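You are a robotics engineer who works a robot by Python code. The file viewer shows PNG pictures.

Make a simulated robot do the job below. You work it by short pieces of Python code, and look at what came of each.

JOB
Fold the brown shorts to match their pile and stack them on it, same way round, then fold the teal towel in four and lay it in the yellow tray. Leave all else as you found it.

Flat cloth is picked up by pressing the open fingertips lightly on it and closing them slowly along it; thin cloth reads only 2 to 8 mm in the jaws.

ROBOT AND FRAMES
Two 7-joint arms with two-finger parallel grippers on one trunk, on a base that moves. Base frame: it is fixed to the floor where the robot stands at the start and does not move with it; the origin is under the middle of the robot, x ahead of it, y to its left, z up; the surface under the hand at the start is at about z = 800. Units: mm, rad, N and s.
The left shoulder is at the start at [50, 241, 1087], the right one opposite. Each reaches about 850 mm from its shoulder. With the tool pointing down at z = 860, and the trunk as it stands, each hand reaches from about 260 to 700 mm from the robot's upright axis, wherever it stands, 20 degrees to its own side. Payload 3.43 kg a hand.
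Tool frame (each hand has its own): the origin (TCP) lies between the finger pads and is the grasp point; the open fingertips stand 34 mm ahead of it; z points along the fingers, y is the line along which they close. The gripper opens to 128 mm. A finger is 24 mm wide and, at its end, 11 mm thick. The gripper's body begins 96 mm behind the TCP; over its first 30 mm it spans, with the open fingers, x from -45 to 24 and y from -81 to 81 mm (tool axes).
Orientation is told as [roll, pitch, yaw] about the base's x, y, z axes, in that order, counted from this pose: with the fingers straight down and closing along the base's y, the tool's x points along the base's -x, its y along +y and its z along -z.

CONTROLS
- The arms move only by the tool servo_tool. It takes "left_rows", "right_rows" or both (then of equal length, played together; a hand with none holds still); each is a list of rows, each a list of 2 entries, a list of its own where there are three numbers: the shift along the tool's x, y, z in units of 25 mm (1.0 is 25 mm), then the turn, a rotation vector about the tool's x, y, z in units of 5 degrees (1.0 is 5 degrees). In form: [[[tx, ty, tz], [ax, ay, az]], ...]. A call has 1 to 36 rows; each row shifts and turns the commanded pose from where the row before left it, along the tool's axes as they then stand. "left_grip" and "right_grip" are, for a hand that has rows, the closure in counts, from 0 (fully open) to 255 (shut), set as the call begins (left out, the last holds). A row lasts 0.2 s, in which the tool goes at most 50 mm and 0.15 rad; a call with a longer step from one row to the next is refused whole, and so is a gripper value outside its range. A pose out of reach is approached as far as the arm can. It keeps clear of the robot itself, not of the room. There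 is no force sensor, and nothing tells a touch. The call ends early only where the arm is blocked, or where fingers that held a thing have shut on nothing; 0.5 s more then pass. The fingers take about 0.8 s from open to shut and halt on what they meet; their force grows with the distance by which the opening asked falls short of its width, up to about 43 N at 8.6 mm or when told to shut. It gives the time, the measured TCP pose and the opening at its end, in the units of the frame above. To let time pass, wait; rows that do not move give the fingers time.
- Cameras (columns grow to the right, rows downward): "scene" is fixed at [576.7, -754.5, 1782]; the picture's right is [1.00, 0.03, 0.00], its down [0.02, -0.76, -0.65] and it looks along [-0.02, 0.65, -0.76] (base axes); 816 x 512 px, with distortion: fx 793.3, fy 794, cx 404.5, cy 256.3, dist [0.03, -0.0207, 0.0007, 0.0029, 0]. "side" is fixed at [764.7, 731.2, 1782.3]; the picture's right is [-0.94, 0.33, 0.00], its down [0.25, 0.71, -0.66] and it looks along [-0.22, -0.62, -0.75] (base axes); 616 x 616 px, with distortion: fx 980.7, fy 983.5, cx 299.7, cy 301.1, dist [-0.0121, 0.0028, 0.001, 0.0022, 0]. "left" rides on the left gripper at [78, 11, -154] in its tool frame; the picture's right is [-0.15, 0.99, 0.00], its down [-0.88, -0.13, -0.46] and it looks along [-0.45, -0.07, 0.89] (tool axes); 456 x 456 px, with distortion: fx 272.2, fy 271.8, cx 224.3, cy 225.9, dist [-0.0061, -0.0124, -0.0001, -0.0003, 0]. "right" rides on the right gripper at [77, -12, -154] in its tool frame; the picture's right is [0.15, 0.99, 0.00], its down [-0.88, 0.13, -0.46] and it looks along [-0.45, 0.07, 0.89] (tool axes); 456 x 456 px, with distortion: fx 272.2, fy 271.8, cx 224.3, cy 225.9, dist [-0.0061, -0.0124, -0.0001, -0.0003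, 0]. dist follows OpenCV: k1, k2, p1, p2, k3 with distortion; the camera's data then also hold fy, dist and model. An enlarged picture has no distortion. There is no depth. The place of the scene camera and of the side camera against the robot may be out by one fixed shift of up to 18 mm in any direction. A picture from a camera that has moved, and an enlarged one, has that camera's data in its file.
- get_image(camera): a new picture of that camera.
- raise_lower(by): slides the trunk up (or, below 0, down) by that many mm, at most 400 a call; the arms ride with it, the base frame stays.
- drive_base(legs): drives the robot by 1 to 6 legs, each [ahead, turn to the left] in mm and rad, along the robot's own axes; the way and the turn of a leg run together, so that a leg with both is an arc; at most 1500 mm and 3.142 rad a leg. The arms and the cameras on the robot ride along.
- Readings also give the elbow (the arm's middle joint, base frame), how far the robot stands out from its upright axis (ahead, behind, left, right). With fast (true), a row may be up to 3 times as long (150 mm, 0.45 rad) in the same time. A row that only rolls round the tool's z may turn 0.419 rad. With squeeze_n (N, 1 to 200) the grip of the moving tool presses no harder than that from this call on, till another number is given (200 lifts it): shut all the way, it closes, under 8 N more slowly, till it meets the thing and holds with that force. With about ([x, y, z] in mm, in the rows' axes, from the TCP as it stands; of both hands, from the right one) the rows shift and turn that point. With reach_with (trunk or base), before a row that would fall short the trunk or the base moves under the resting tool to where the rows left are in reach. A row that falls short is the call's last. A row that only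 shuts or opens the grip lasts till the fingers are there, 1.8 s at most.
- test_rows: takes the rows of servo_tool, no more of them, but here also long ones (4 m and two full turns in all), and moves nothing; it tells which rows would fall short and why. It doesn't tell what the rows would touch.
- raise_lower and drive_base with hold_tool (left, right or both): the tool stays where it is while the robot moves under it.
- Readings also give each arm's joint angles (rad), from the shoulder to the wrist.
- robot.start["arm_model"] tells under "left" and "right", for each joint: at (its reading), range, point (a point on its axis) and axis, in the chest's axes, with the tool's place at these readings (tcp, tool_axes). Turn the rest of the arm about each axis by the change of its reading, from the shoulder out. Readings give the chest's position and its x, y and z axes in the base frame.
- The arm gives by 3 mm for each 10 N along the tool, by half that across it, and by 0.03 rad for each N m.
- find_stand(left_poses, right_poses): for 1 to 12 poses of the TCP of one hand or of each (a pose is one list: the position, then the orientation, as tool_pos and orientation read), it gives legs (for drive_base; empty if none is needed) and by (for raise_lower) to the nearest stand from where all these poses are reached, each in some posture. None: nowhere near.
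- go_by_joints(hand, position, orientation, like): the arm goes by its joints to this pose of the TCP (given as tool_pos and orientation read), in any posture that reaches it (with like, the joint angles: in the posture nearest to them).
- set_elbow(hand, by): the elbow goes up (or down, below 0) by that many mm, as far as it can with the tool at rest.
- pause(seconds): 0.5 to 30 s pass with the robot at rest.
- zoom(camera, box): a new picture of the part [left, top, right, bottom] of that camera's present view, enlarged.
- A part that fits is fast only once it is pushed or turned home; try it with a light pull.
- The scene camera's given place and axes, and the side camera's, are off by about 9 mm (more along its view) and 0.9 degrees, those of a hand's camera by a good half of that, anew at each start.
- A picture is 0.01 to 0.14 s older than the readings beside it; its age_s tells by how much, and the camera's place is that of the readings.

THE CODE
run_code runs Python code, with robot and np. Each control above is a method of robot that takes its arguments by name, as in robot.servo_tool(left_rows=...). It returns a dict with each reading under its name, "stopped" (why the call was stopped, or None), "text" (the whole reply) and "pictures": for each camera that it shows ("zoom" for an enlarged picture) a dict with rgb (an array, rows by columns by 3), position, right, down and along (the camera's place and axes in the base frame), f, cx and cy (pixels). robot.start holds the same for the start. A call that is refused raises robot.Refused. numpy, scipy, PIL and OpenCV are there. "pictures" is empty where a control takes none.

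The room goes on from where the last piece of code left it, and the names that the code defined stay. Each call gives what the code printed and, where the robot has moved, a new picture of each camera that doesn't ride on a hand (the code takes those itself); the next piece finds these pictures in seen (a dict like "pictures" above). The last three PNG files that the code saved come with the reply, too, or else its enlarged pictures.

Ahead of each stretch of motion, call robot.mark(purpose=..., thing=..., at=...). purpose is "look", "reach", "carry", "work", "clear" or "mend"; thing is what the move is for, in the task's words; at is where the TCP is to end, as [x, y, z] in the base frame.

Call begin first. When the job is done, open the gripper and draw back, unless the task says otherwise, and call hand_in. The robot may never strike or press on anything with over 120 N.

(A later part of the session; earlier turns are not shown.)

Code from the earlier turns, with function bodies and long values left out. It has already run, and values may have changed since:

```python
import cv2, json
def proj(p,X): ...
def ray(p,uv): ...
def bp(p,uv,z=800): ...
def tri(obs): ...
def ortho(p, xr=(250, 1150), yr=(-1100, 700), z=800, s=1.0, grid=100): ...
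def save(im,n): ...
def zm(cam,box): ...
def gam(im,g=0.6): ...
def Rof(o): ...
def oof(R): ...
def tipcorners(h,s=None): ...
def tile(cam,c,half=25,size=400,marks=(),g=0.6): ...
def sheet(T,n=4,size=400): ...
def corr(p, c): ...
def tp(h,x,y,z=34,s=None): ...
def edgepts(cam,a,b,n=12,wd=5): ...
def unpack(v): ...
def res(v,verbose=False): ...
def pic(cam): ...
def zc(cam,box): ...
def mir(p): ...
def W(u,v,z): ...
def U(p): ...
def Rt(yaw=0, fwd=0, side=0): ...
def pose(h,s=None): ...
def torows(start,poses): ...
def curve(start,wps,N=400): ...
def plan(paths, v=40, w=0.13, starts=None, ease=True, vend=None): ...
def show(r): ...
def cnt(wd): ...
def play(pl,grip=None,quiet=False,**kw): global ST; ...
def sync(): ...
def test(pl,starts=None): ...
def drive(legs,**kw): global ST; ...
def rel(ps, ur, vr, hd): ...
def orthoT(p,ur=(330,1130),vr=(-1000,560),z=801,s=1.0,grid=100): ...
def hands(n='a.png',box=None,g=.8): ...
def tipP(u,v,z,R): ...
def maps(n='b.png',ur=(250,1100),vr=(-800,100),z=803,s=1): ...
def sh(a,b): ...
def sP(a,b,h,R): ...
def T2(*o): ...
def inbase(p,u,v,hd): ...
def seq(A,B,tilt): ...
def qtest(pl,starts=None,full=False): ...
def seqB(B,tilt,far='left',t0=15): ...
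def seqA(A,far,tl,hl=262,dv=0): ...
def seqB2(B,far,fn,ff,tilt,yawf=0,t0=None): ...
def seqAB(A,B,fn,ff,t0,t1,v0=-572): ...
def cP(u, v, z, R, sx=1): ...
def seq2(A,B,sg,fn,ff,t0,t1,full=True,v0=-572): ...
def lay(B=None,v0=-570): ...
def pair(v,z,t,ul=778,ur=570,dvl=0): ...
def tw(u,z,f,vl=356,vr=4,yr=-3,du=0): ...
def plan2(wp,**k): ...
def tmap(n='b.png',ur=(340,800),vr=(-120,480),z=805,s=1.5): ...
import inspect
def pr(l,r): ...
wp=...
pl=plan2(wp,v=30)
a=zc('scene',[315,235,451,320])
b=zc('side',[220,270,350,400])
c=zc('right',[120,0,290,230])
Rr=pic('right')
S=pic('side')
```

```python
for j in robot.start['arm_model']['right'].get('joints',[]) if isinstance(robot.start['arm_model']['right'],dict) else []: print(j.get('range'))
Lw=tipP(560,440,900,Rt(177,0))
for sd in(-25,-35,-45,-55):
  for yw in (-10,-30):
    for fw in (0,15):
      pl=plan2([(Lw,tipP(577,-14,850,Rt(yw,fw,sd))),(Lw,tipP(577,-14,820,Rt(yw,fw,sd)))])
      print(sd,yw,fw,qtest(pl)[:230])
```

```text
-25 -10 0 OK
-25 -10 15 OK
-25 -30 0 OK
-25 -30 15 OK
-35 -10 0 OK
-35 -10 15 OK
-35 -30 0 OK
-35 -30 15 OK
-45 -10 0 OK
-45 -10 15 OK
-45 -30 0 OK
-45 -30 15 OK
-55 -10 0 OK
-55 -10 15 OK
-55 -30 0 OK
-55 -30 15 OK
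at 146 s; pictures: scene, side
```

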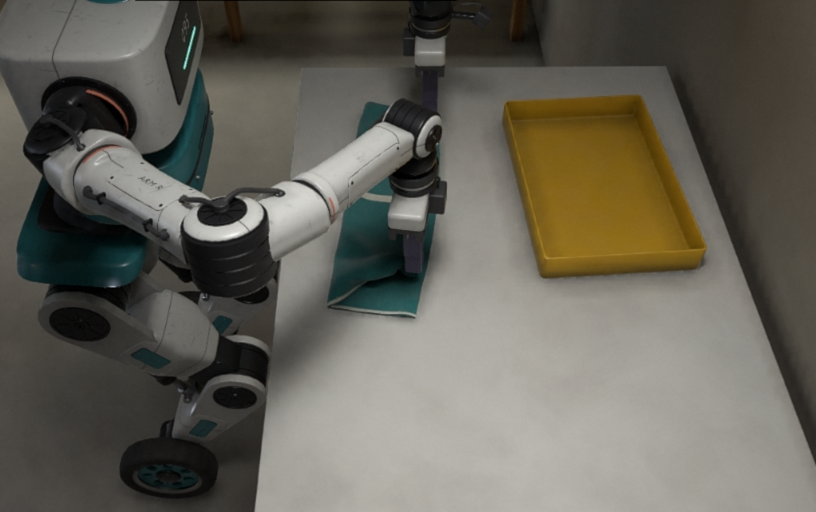

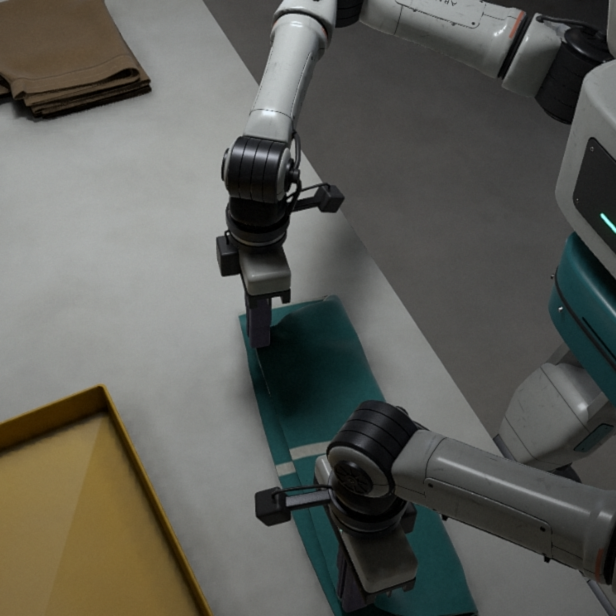

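```python
wp=[pr((615,337,836,177,1,0),(578,-14,852,-10,1,-16)),pr((615,337,820,177,0,0),(578,-12,852,-10,0,-33))]
pl=plan2(wp,v=20,w=.11)
print(qtest(pl),len(pl['left']))
robot.mark(purpose='work',thing='teal towel',at=list(wp[-1][1][0]))
r=play(pl)
a=zc('scene',[315,215,475,315]);save(gam(a['rgb'],.55),'c.png')
tmap('b.png',(380,780),(-180,480),806,1.5);ps=hands('a.png')
```

```text
OK 7
left uvz [614.4 336.8 853.5] err [-0.6 -0.2 -0.5] 0.2deg w 4.0 q [ 1.86  0.47 -1.99  1.48 -1.28  1.32  0.87] elb [ 423.  557. 1158.]
right uvz [577.9   6.2 880.5] err [-0.1 -0.3 -0. ] 0.3deg w 6.2 q [ 1.91  0.26 -2.05  1.53 -1.46  1.74 -1.83] elb [ 437. -113. 1177.]
t 147.9 base uv [ 95.2 191.5] head -0.0 chest z 1085.8 stopped None
at 148 s; pictures: scene, side, c.png, b.png, a.png
```

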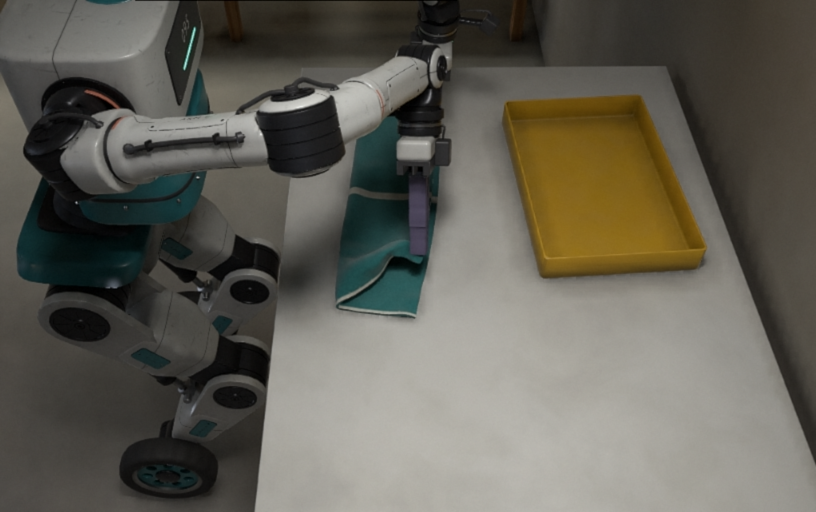

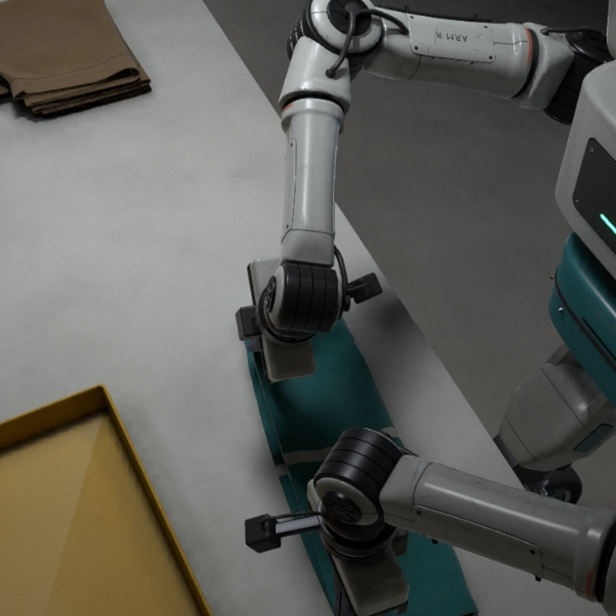

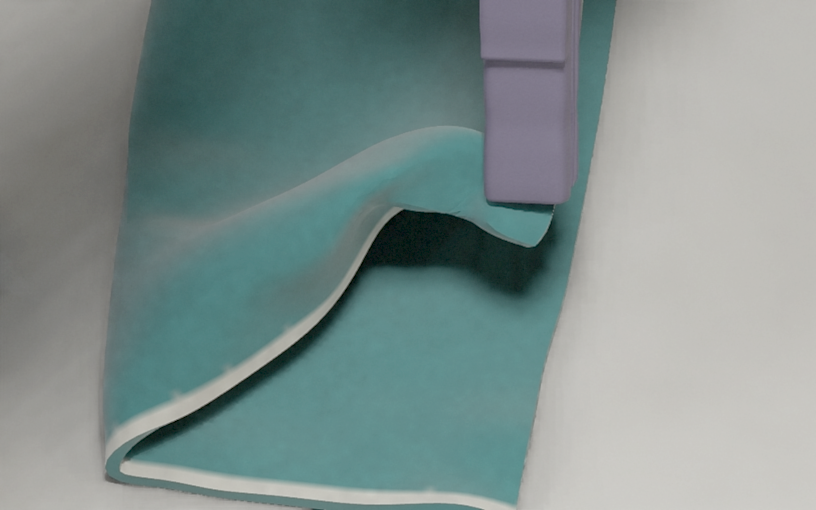

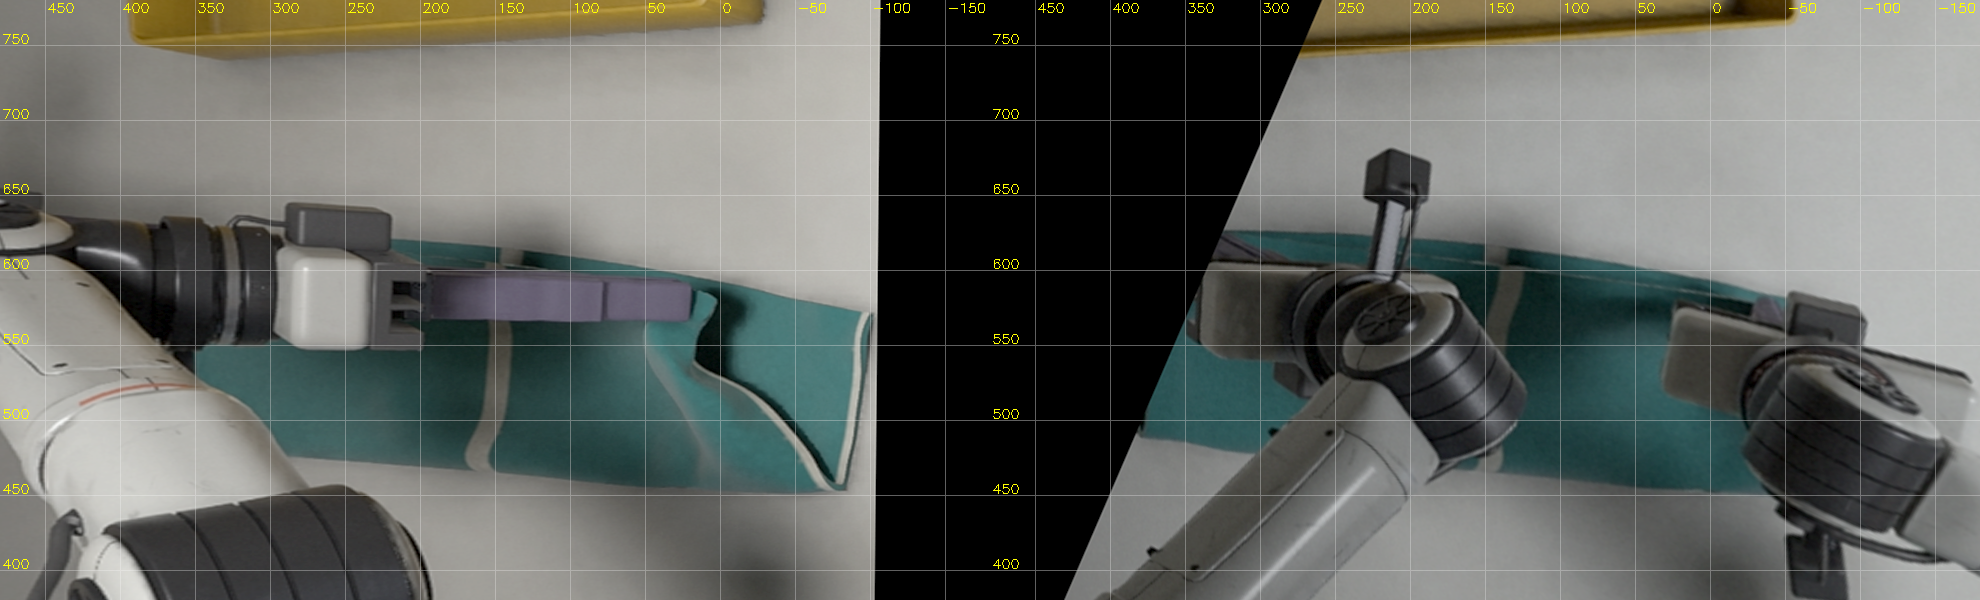

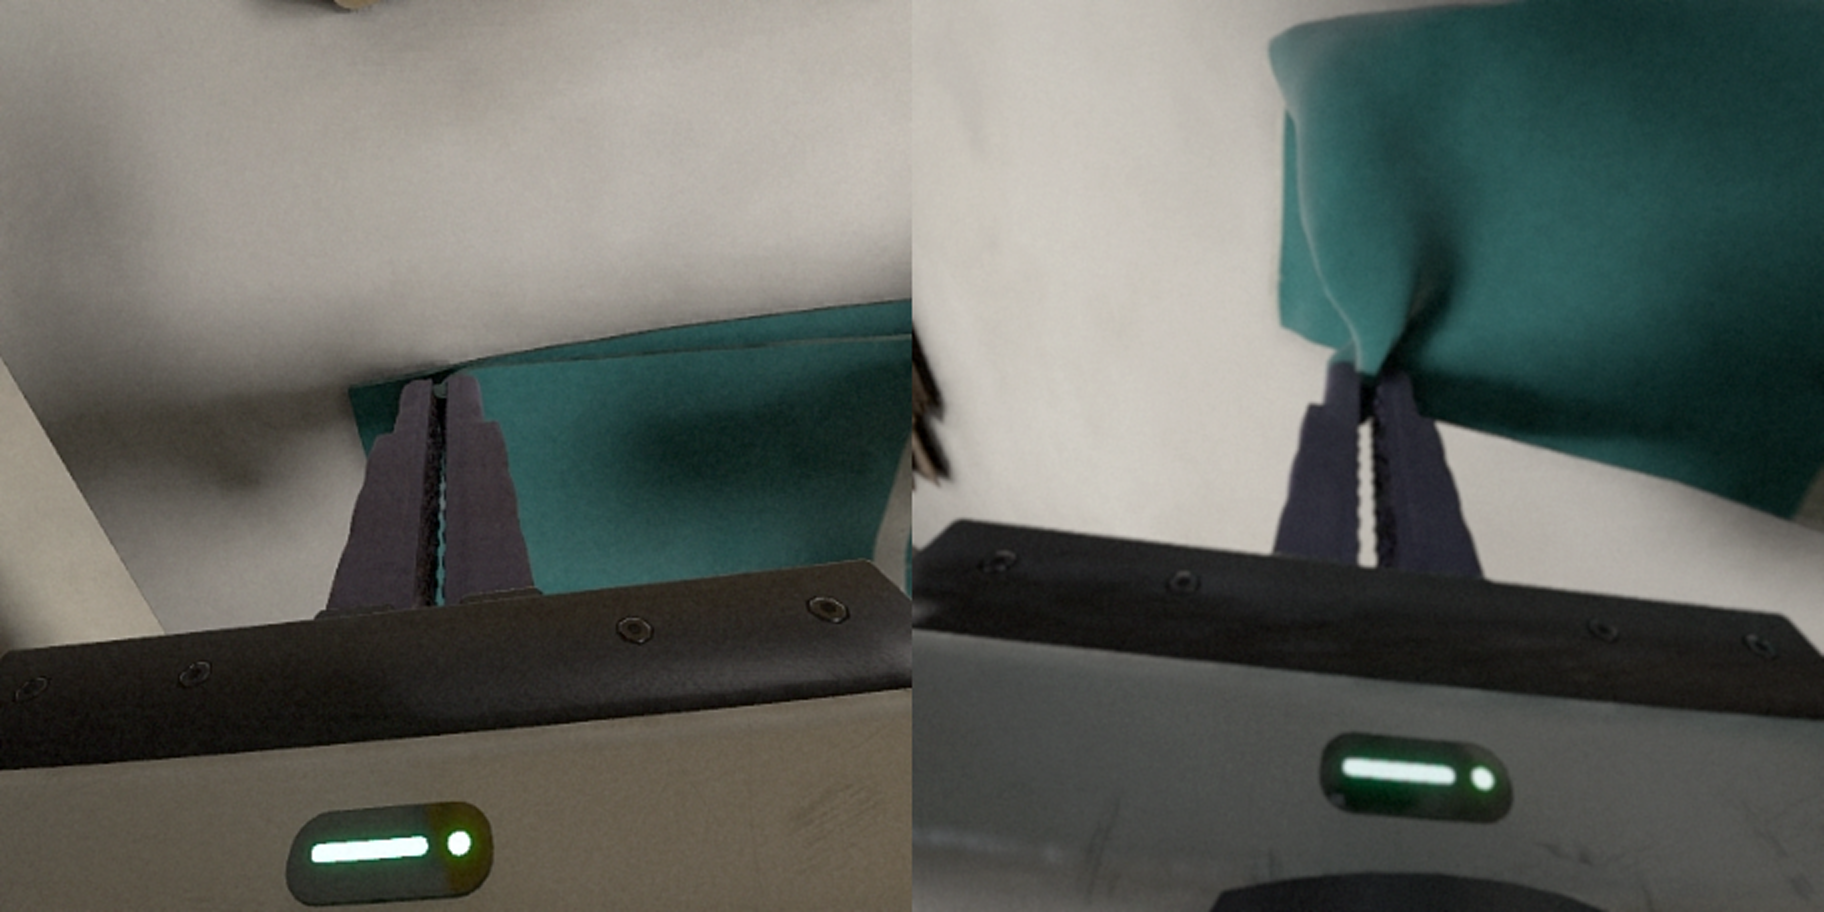

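```python
RL=Rt(177,0,0)
robot.mark(purpose='work',thing='teal towel',at=list(tipP(614,337,813,RL)[0]))
play(plan({'left':[tipP(614,337,813,RL)]},ease=False),quiet=True)
robot.mark(purpose='clear',thing='teal towel',at=list(tipP(585,440,900,RL)[0]))
play({'left':[tipP(614,339,813,RL),tipP(614,349,813,RL),tipP(614,357,813,RL)]},grip={'left':cnt(46)},quiet=True)
pl=plan({'left':[tipP(613,385,812.5,RL),tipP(611,412,814,RL),tipP(600,430,850,RL),tipP(570,430,905,RL)]},v=20)
print(qtest(pl));play(pl)
tmap('b.png',(380,780),(-180,480),806,1.5);ps=hands('a.png')
```

```text
OK
left uvz [569.4 429.6 939.3] err [-0.6 -0.4  0.3] 0.2deg w 46.2 q [ 2.09  0.78 -2.    1.7  -1.22  1.48  0.78] elb [ 354.  638. 1195.]
right uvz [578.1   6.6 880.4] err [ 0.1  0.1 -0.1] 0.2deg w 6.2 q [ 1.9   0.26 -2.05  1.52 -1.45  1.74 -1.82] elb [ 437. -112. 1177.]
t 152.3 base uv [ 95.2 191.5] head -0.0 chest z 1086.1 stopped None
at 152 s; pictures: scene, side, b.png, a.png
```

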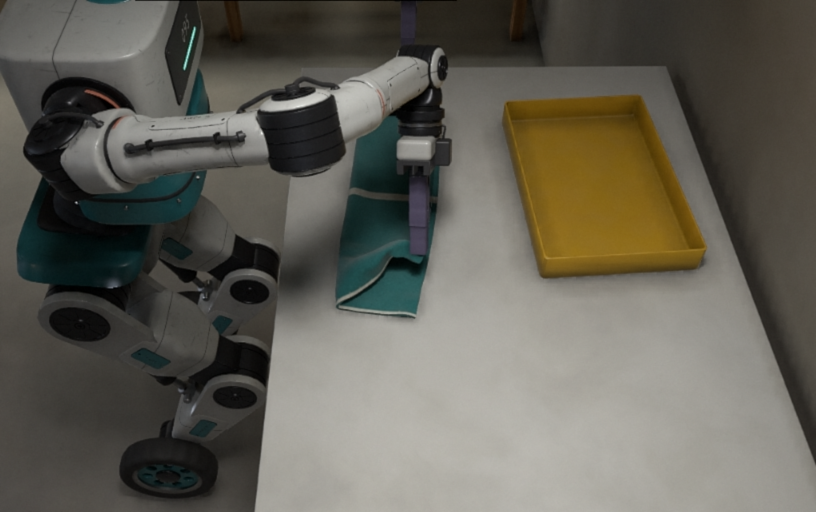

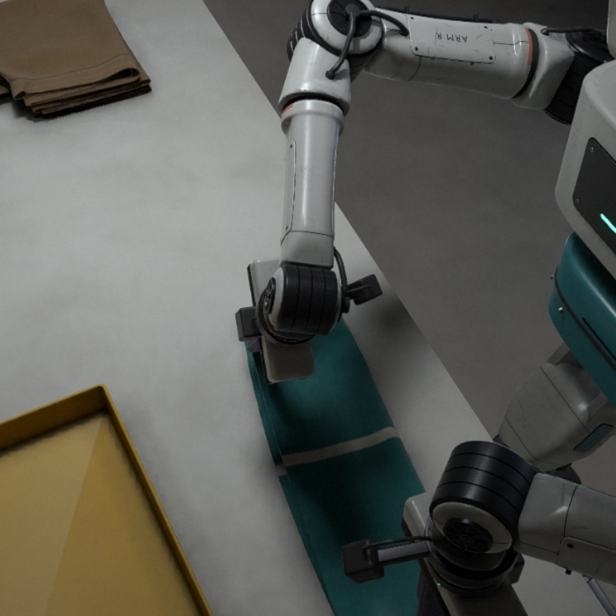

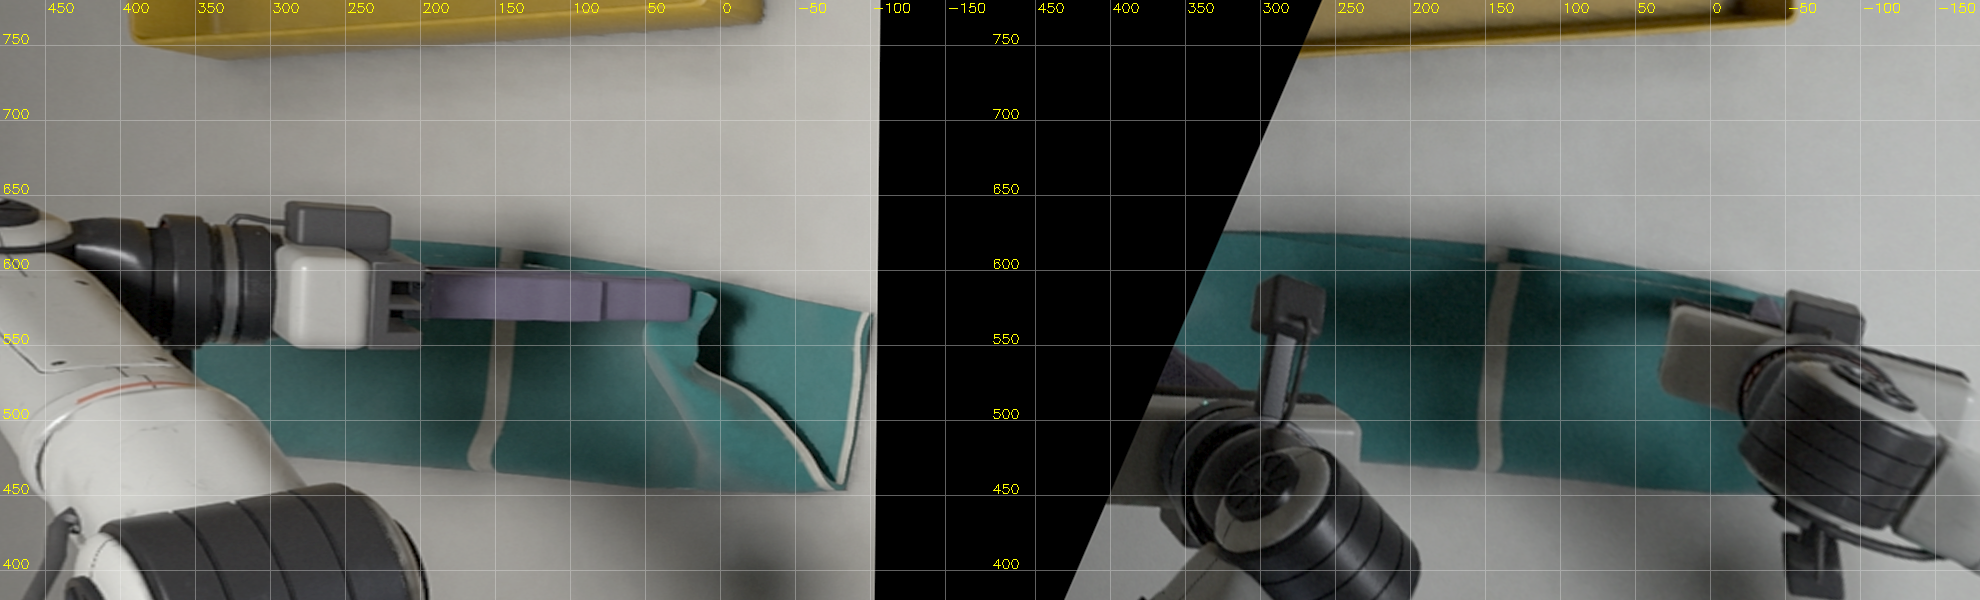

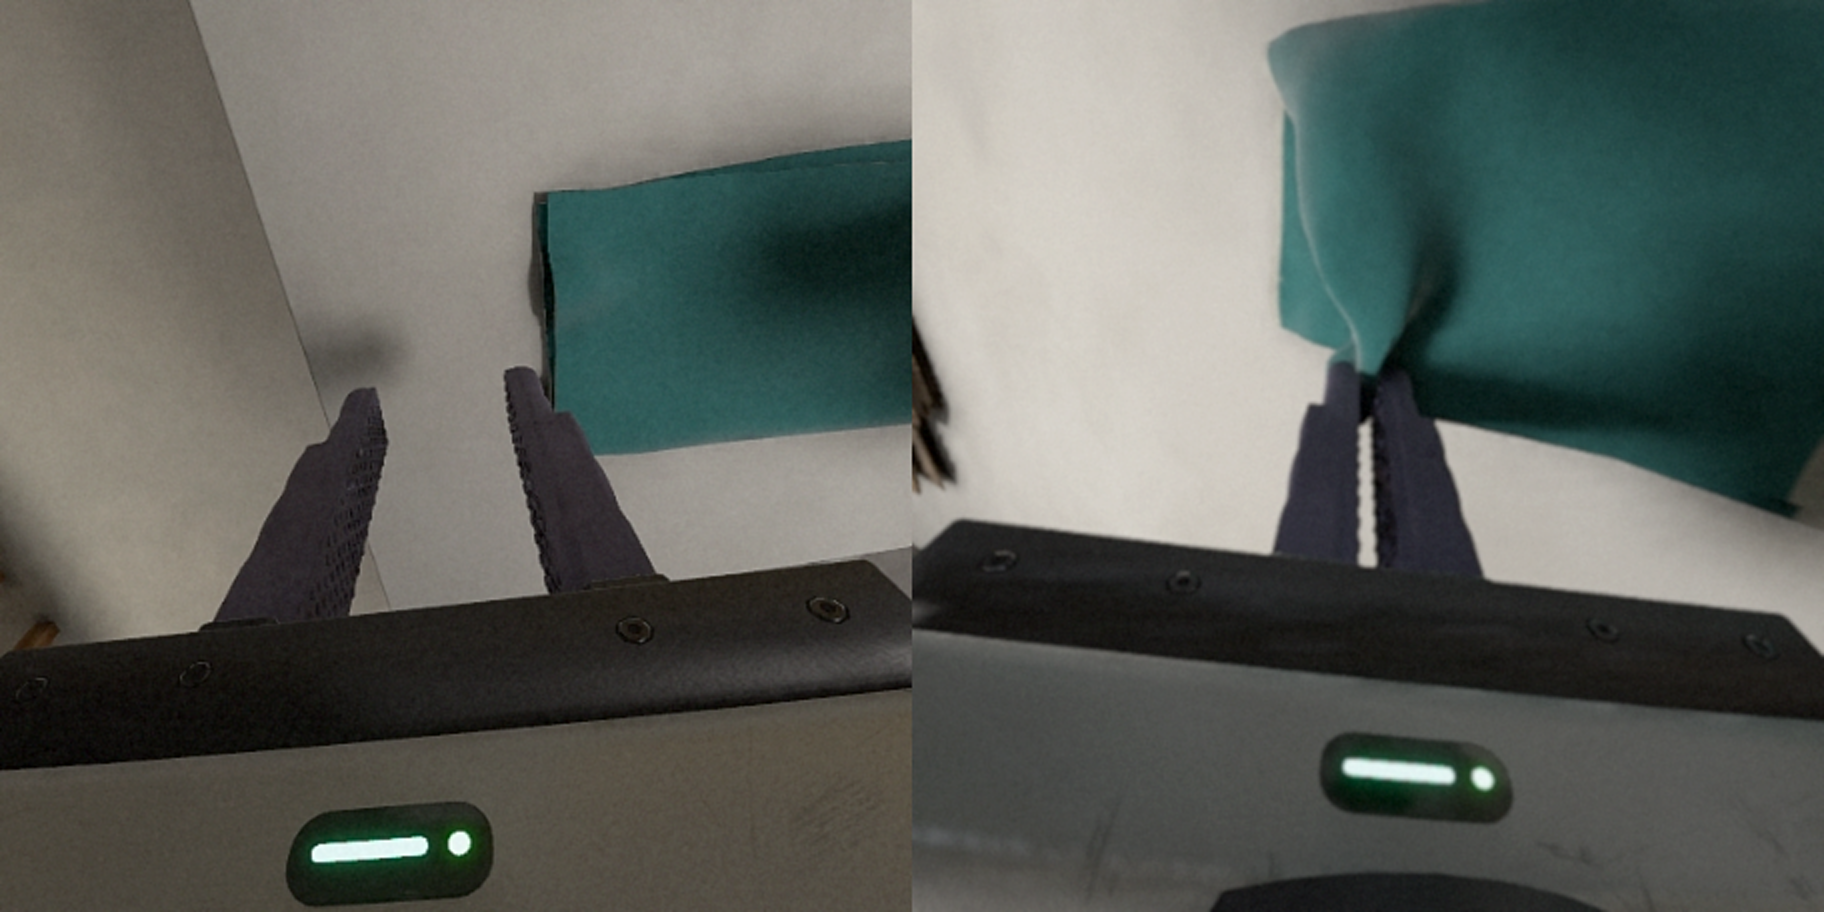

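```python
pl=plan({'right':[tipP(578,-14,851,Rt(-10,0,-48)),tipP(578,-16,845,Rt(-10,0,-60))]},v=20,w=.11)
print(qtest(pl),len(pl['right']))
robot.mark(purpose='work',thing='teal towel',at=list(pl['right'][-1][0]))
if qtest(pl)=='OK': r=play(pl)
a=zc('scene',[315,215,475,315]);save(gam(a['rgb'],.55),'c.png')
b=zc('side',[200,250,380,430]);save(gam(b['rgb'],.5),'b.png');ps=hands('a.png')
```

```text
OK 6
left uvz [569.9 430.  938.9] err [-0.1  0.  -0.1] 0.3deg w 46.2 q [ 2.09  0.78 -2.    1.7  -1.22  1.49  0.78] elb [ 354.  638. 1194.]
right uvz [578.2  13.3 862. ] err [ 0.2 -0.1  0. ] 0.2deg w 5.9 q [ 1.76 -0.08 -2.25  1.25 -1.52  1.98 -1.8 ] elb [ 452.   -8. 1132.]
t 153.8 base uv [ 95.2 191.5] head -0.0 chest z 1086.1 stopped None
at 154 s; pictures: scene, side, c.png, b.png, a.png
```

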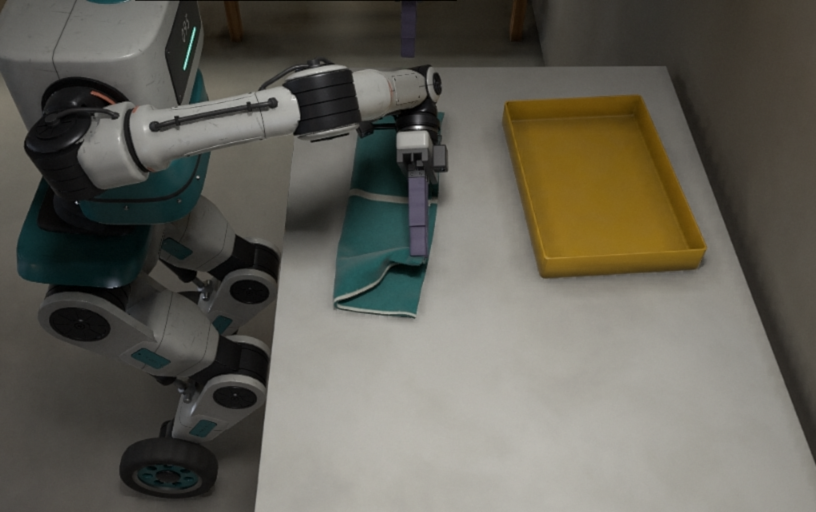

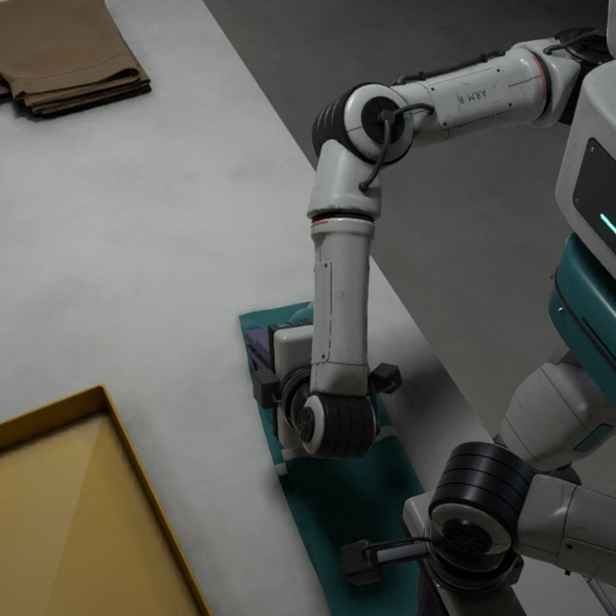

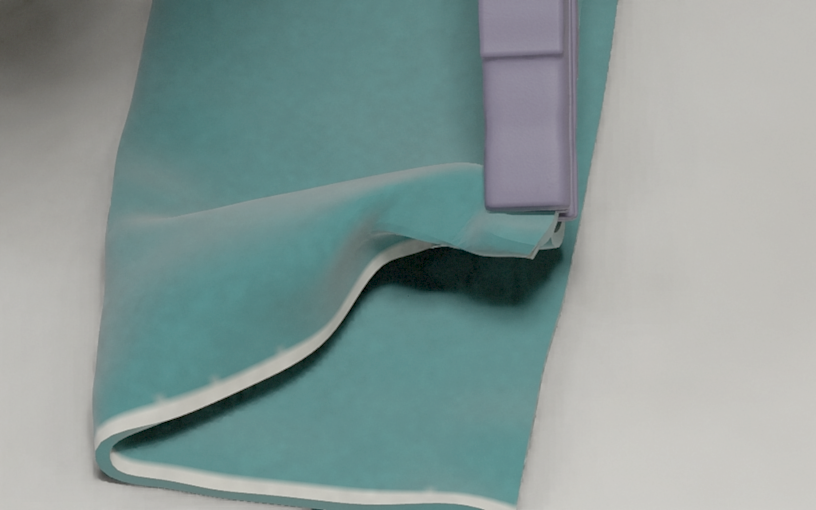

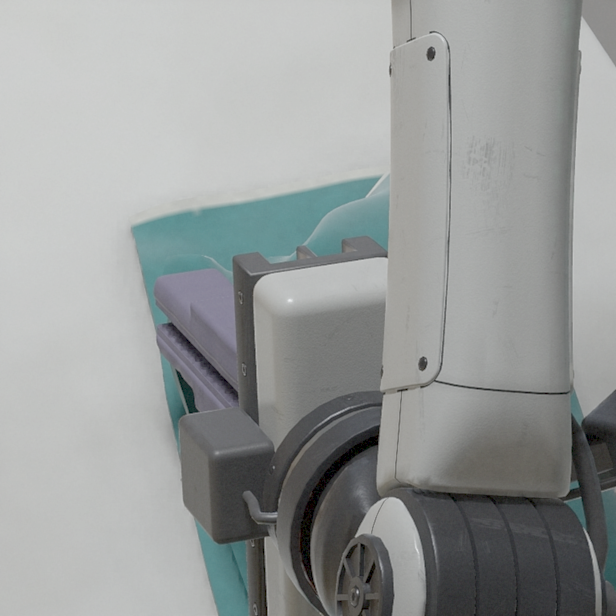

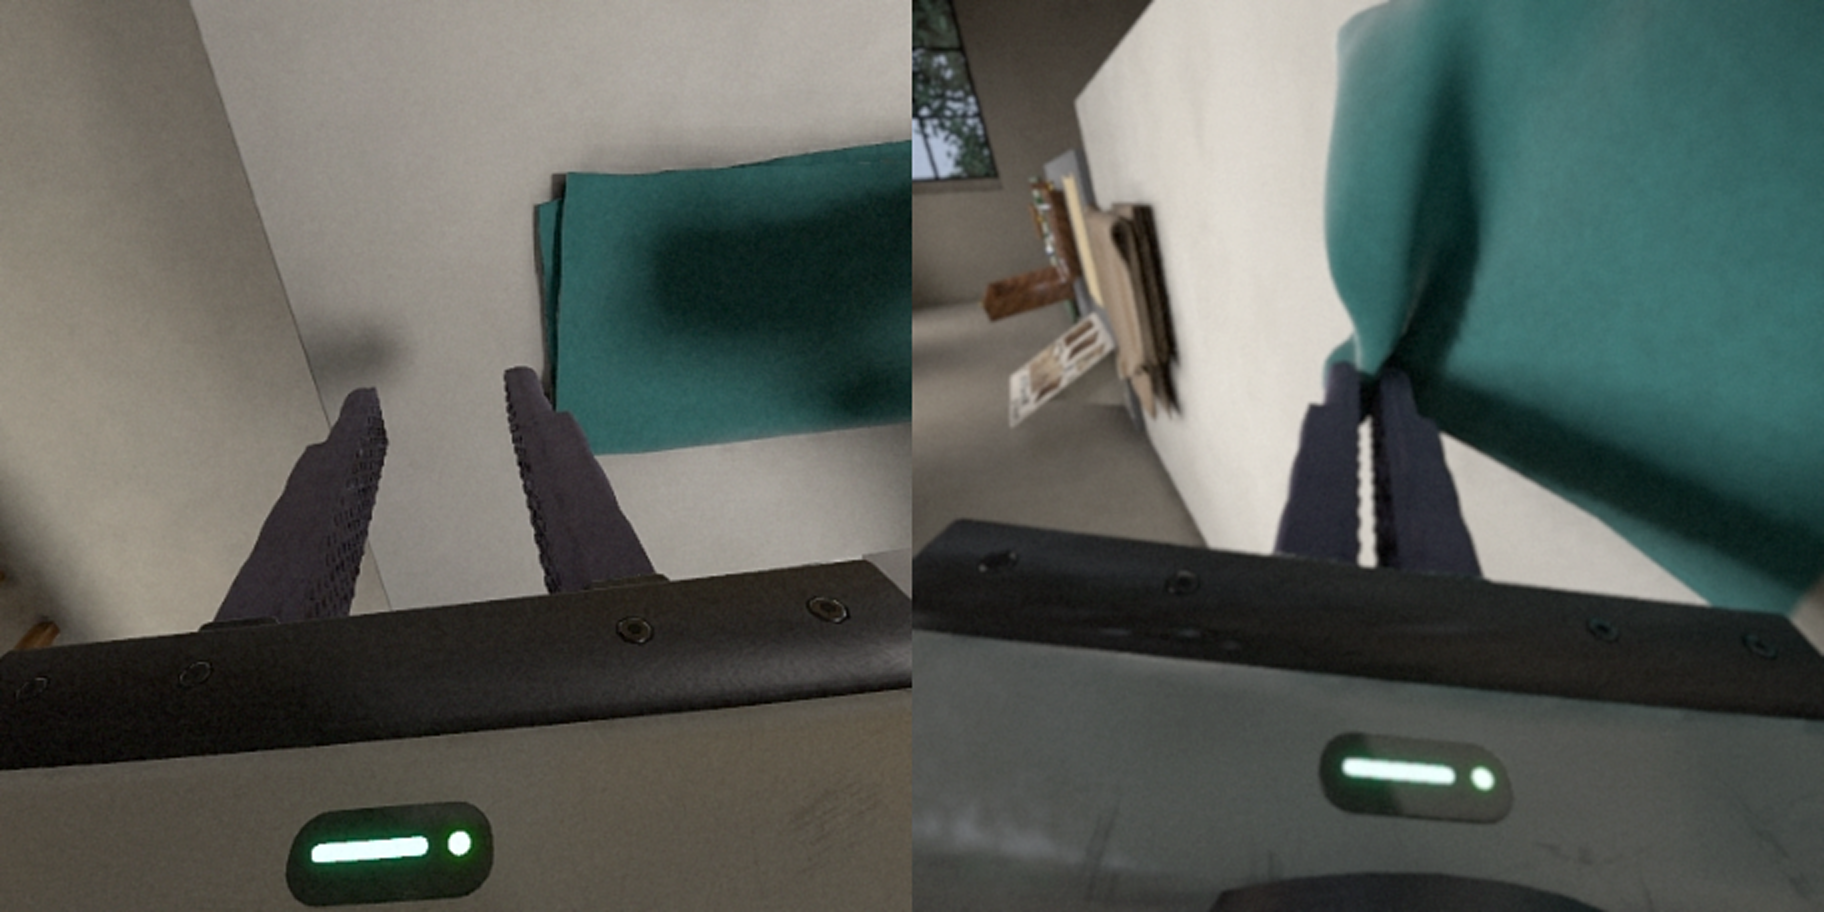

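```python
a=zc('scene',[390,245,440,277]);save(gam(a['rgb'],.6),'c.png')
b=zc('right',[190,150,260,220]);save(cv2.resize(gam(b['rgb'],.7),None,fx=1.5,fy=1.5),'b.png')
c=zc('side',[235,310,295,370]);save(gam(c['rgb'],.55),'a.png')
```

```text
at 154 s; pictures: c.png, b.png, a.png
```

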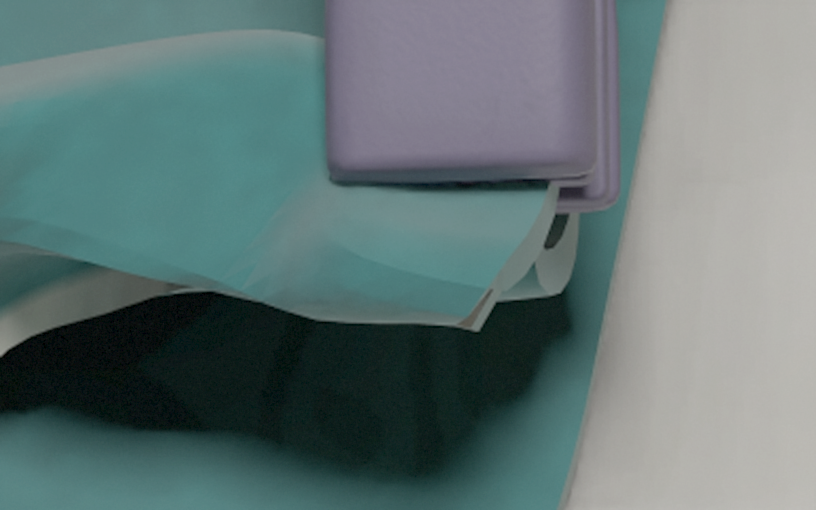

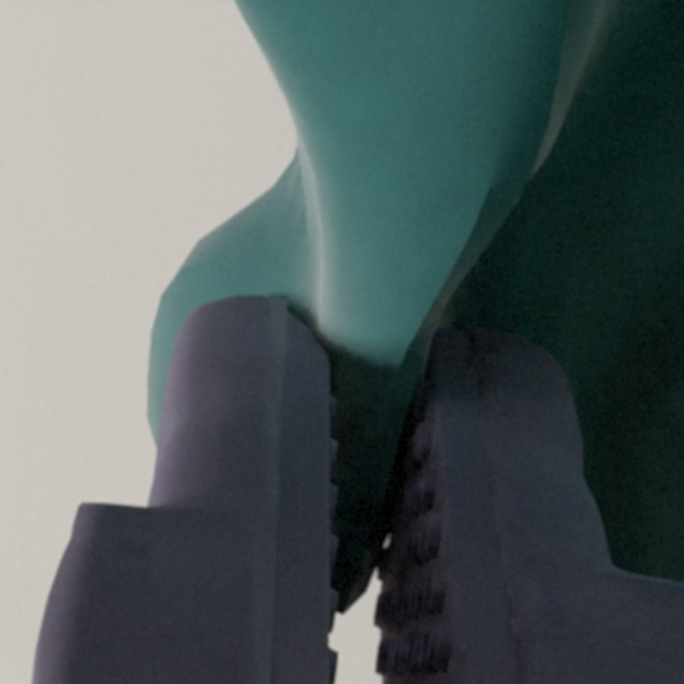

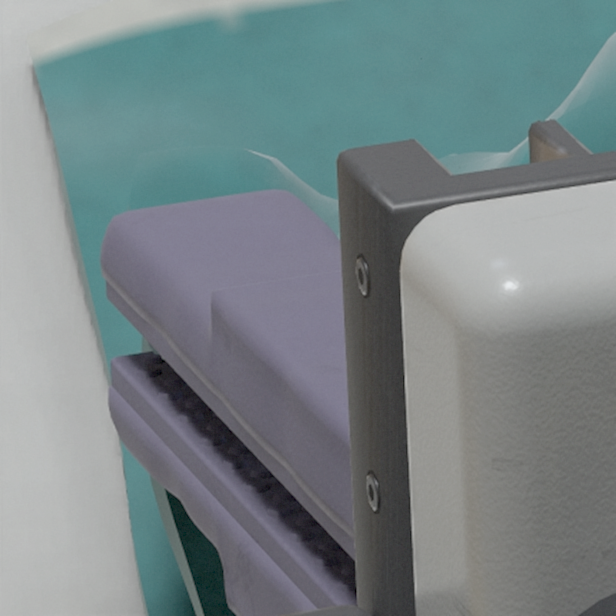

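```python
RR=Rt(-10,0,-60)
robot.mark(purpose='clear',thing='teal towel',at=list(tipP(570,-24,859,RR)[0]))
play({'right':[tipP(573,-15,844,RR),tipP(571,-15,843,RR)]},quiet=True)
play({'right':[tipP(570,-23,857,RR),tipP(570,-23,857,RR)]},grip={'right':cnt(40)})
a=zc('scene',[335,225,465,325]);save(gam(a['rgb'],.55),'c.png')
ps=hands('a.png')
```

```text
left uvz [569.8 430.  938.9] err [-0.2  0.  -0.1] 0.3deg w 46.2 q [ 2.09  0.78 -2.    1.7  -1.22  1.49  0.78] elb [ 354.  638. 1194.]
right uvz [569.9   6.  874.7] err [-0.1 -0.5  0.7] 0.1deg w 40.0 q [ 1.8  -0.04 -2.23  1.33 -1.51  1.99 -1.78] elb [ 451.  -19. 1145.]
t 155.6 base uv [ 95.2 191.5] head -0.0 chest z 1086.1 stopped None
at 156 s; pictures: scene, side, c.png, a.png
```

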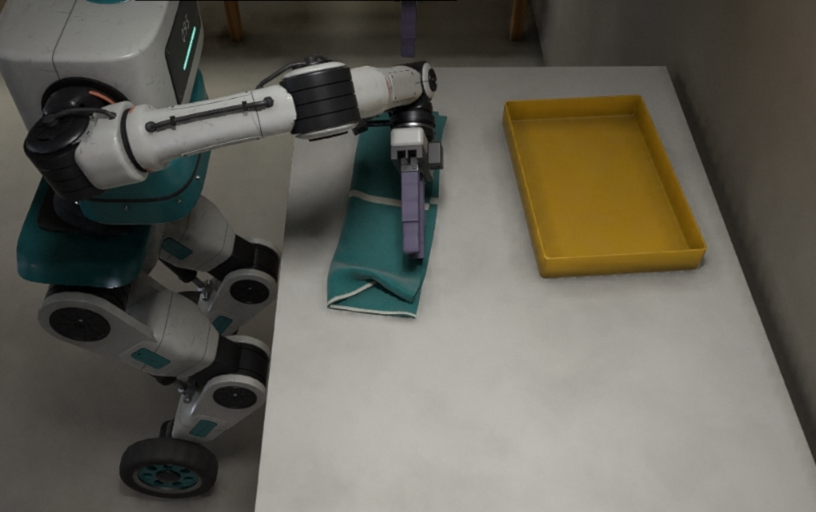

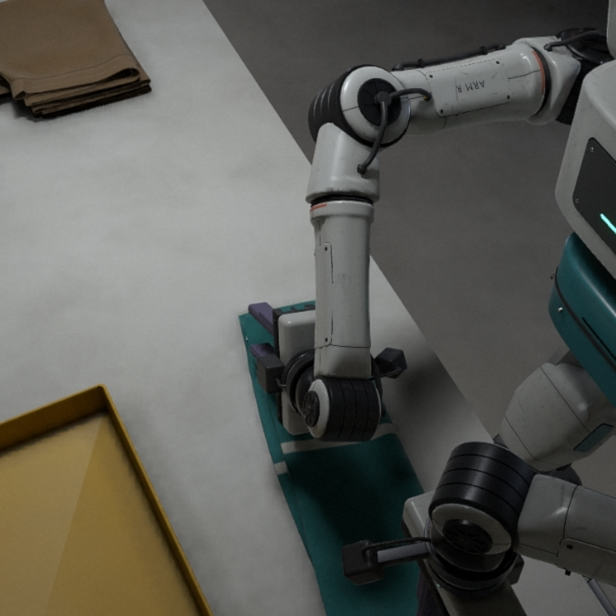

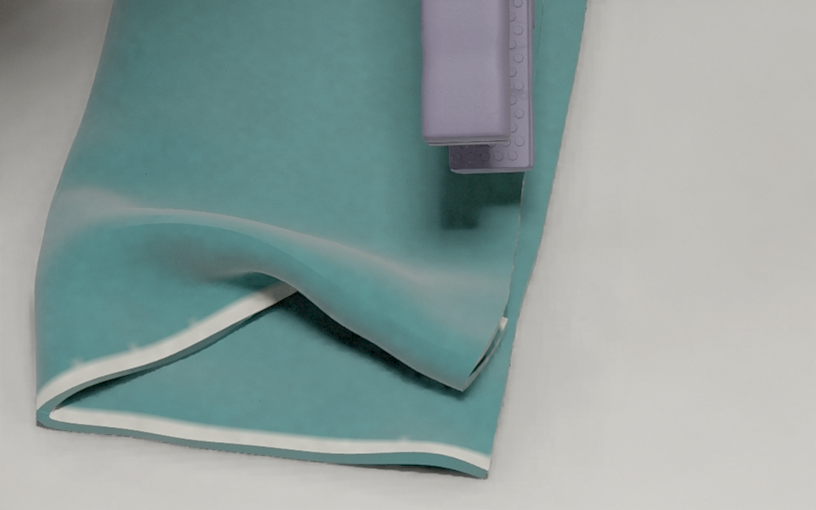

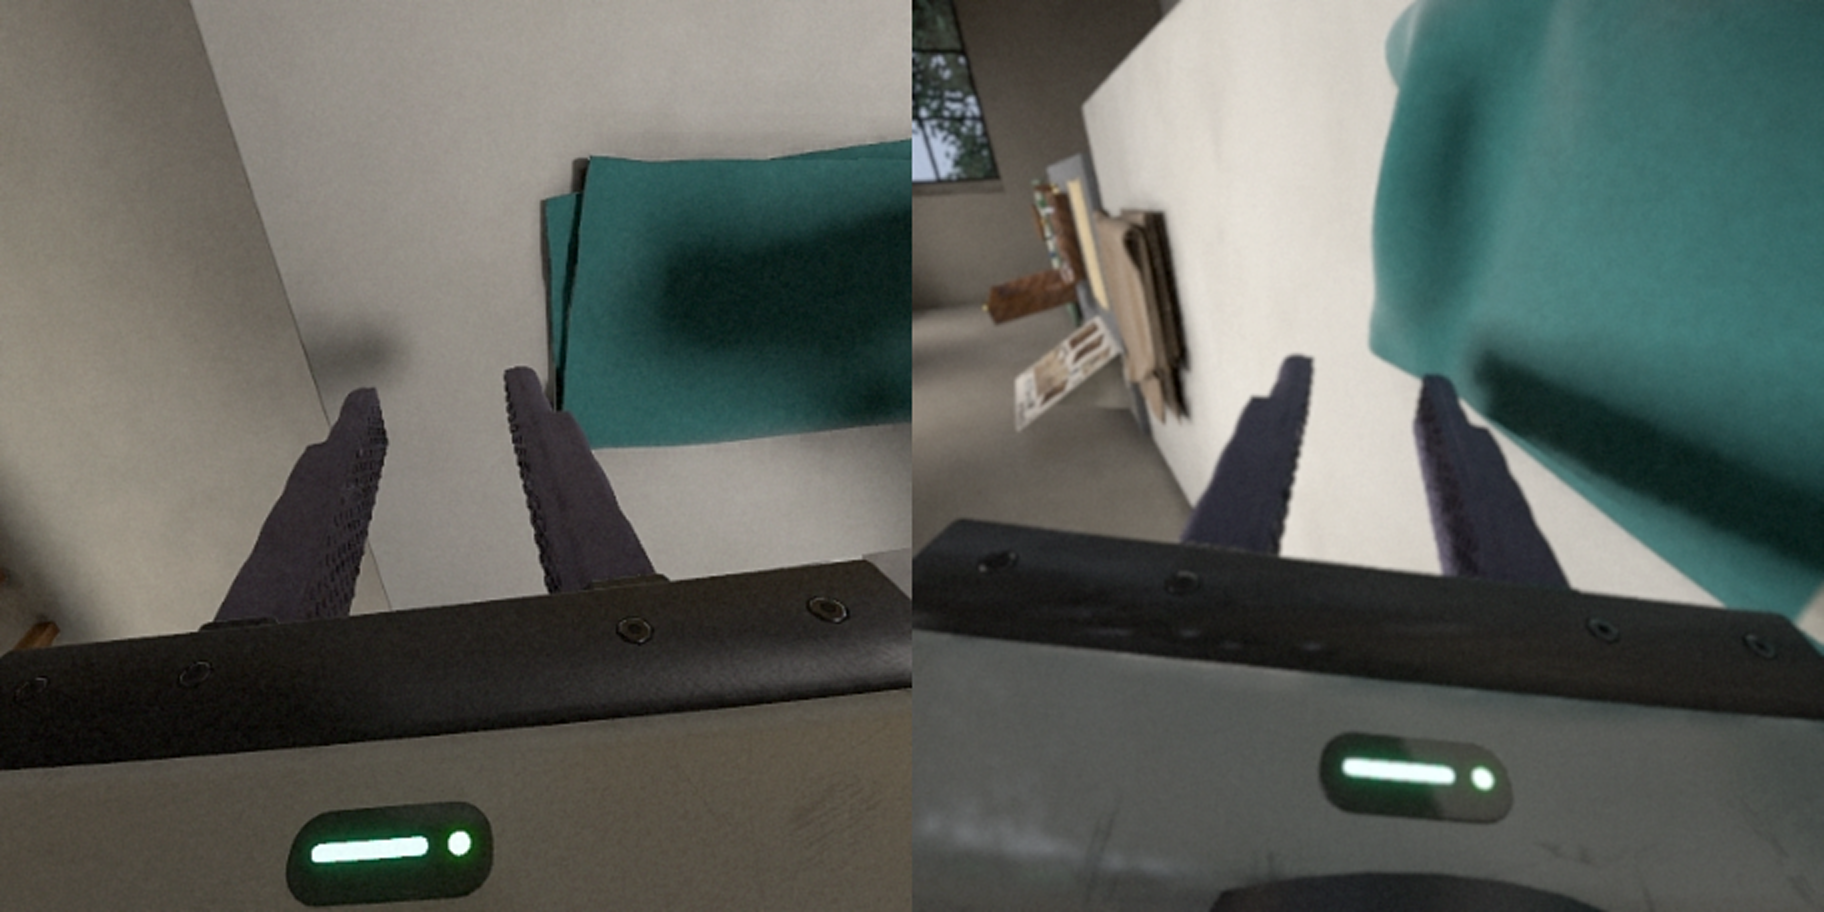

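```python
sc=zc('scene',[300,90,500,330]);Lp=zc('left',[228,0,456,228])
save(gam(np.hstack([orthoT(sc,(400,700),(-130,420),808,1.8,50),orthoT(pic('left'),(400,700),(130,420),808,1.8,50)]),.6),'b.png')
a=zc('scene',[370,270,430,322]);save(gam(a['rgb'],.55),'c.png')
```

```text
at 156 s; pictures: b.png, c.png
```

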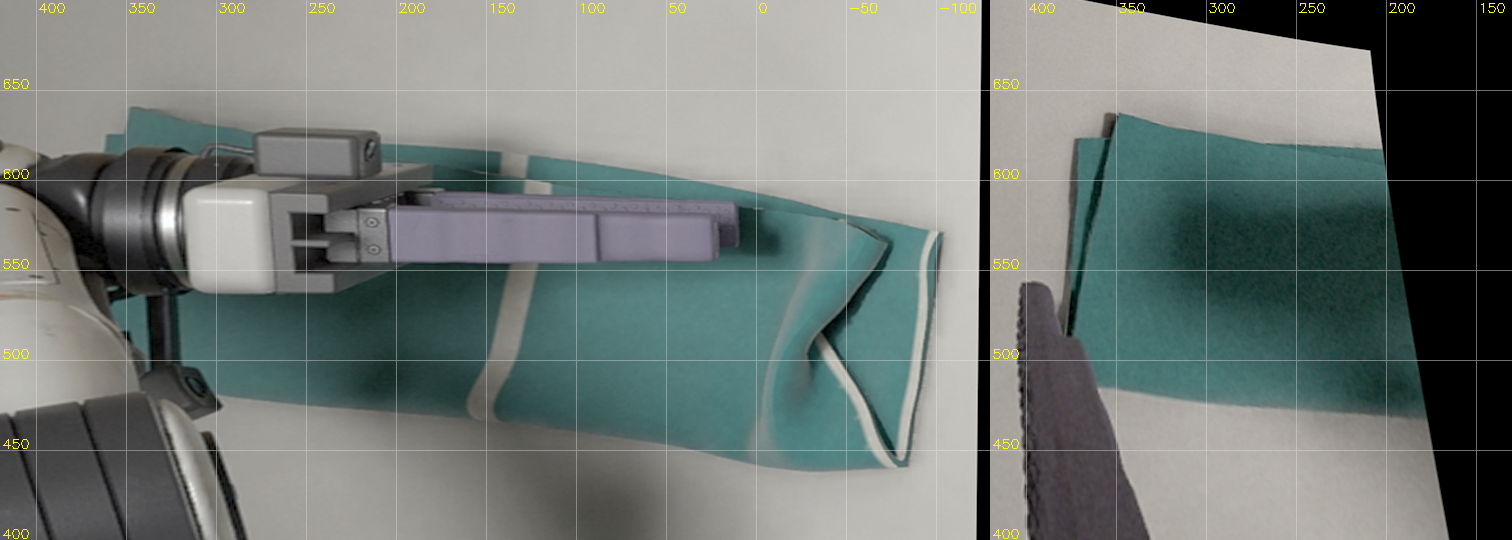

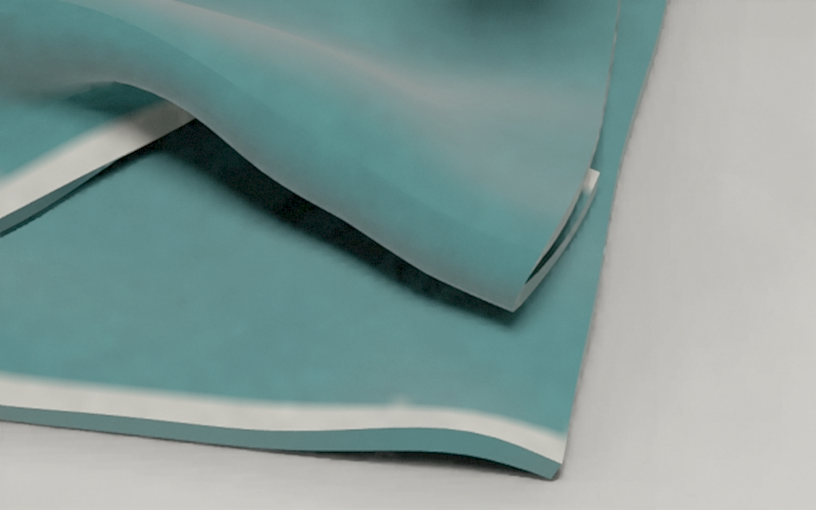

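```python
RR=Rt(-10,0,0)
pl=plan({'right':[tipP(569,-10,850,Rt(-10,0,-28)),tipP(568,-6,828,RR),tipP(568,-6,806,RR)]},v=20,w=.14)
print(qtest(pl),len(pl['right']))
robot.mark(purpose='mend',thing='teal towel',at=list(pl['right'][-1][0]))
r=play(pl)
a=zc('scene',[335,225,465,325]);save(gam(a['rgb'],.55),'c.png')
ps=hands('a.png')
```

```text
OK 11
left uvz [569.5 430.1 939.1] err [-0.5  0.1  0.1] 0.2deg w 46.2 q [ 2.09  0.78 -2.    1.7  -1.22  1.48  0.78] elb [ 354.  638. 1194.]
right uvz [568.1  -6.7 842.6] err [ 0.1 -0.7  2.6] 0.2deg w 40.0 q [ 1.83  0.71 -1.94  1.74 -1.41  1.35 -2.  ] elb [ 387. -238. 1143.]
t 158.3 base uv [ 95.1 191.5] head -0.0 chest z 1086.4 stopped None
at 158 s; pictures: scene, side, c.png, a.png
```

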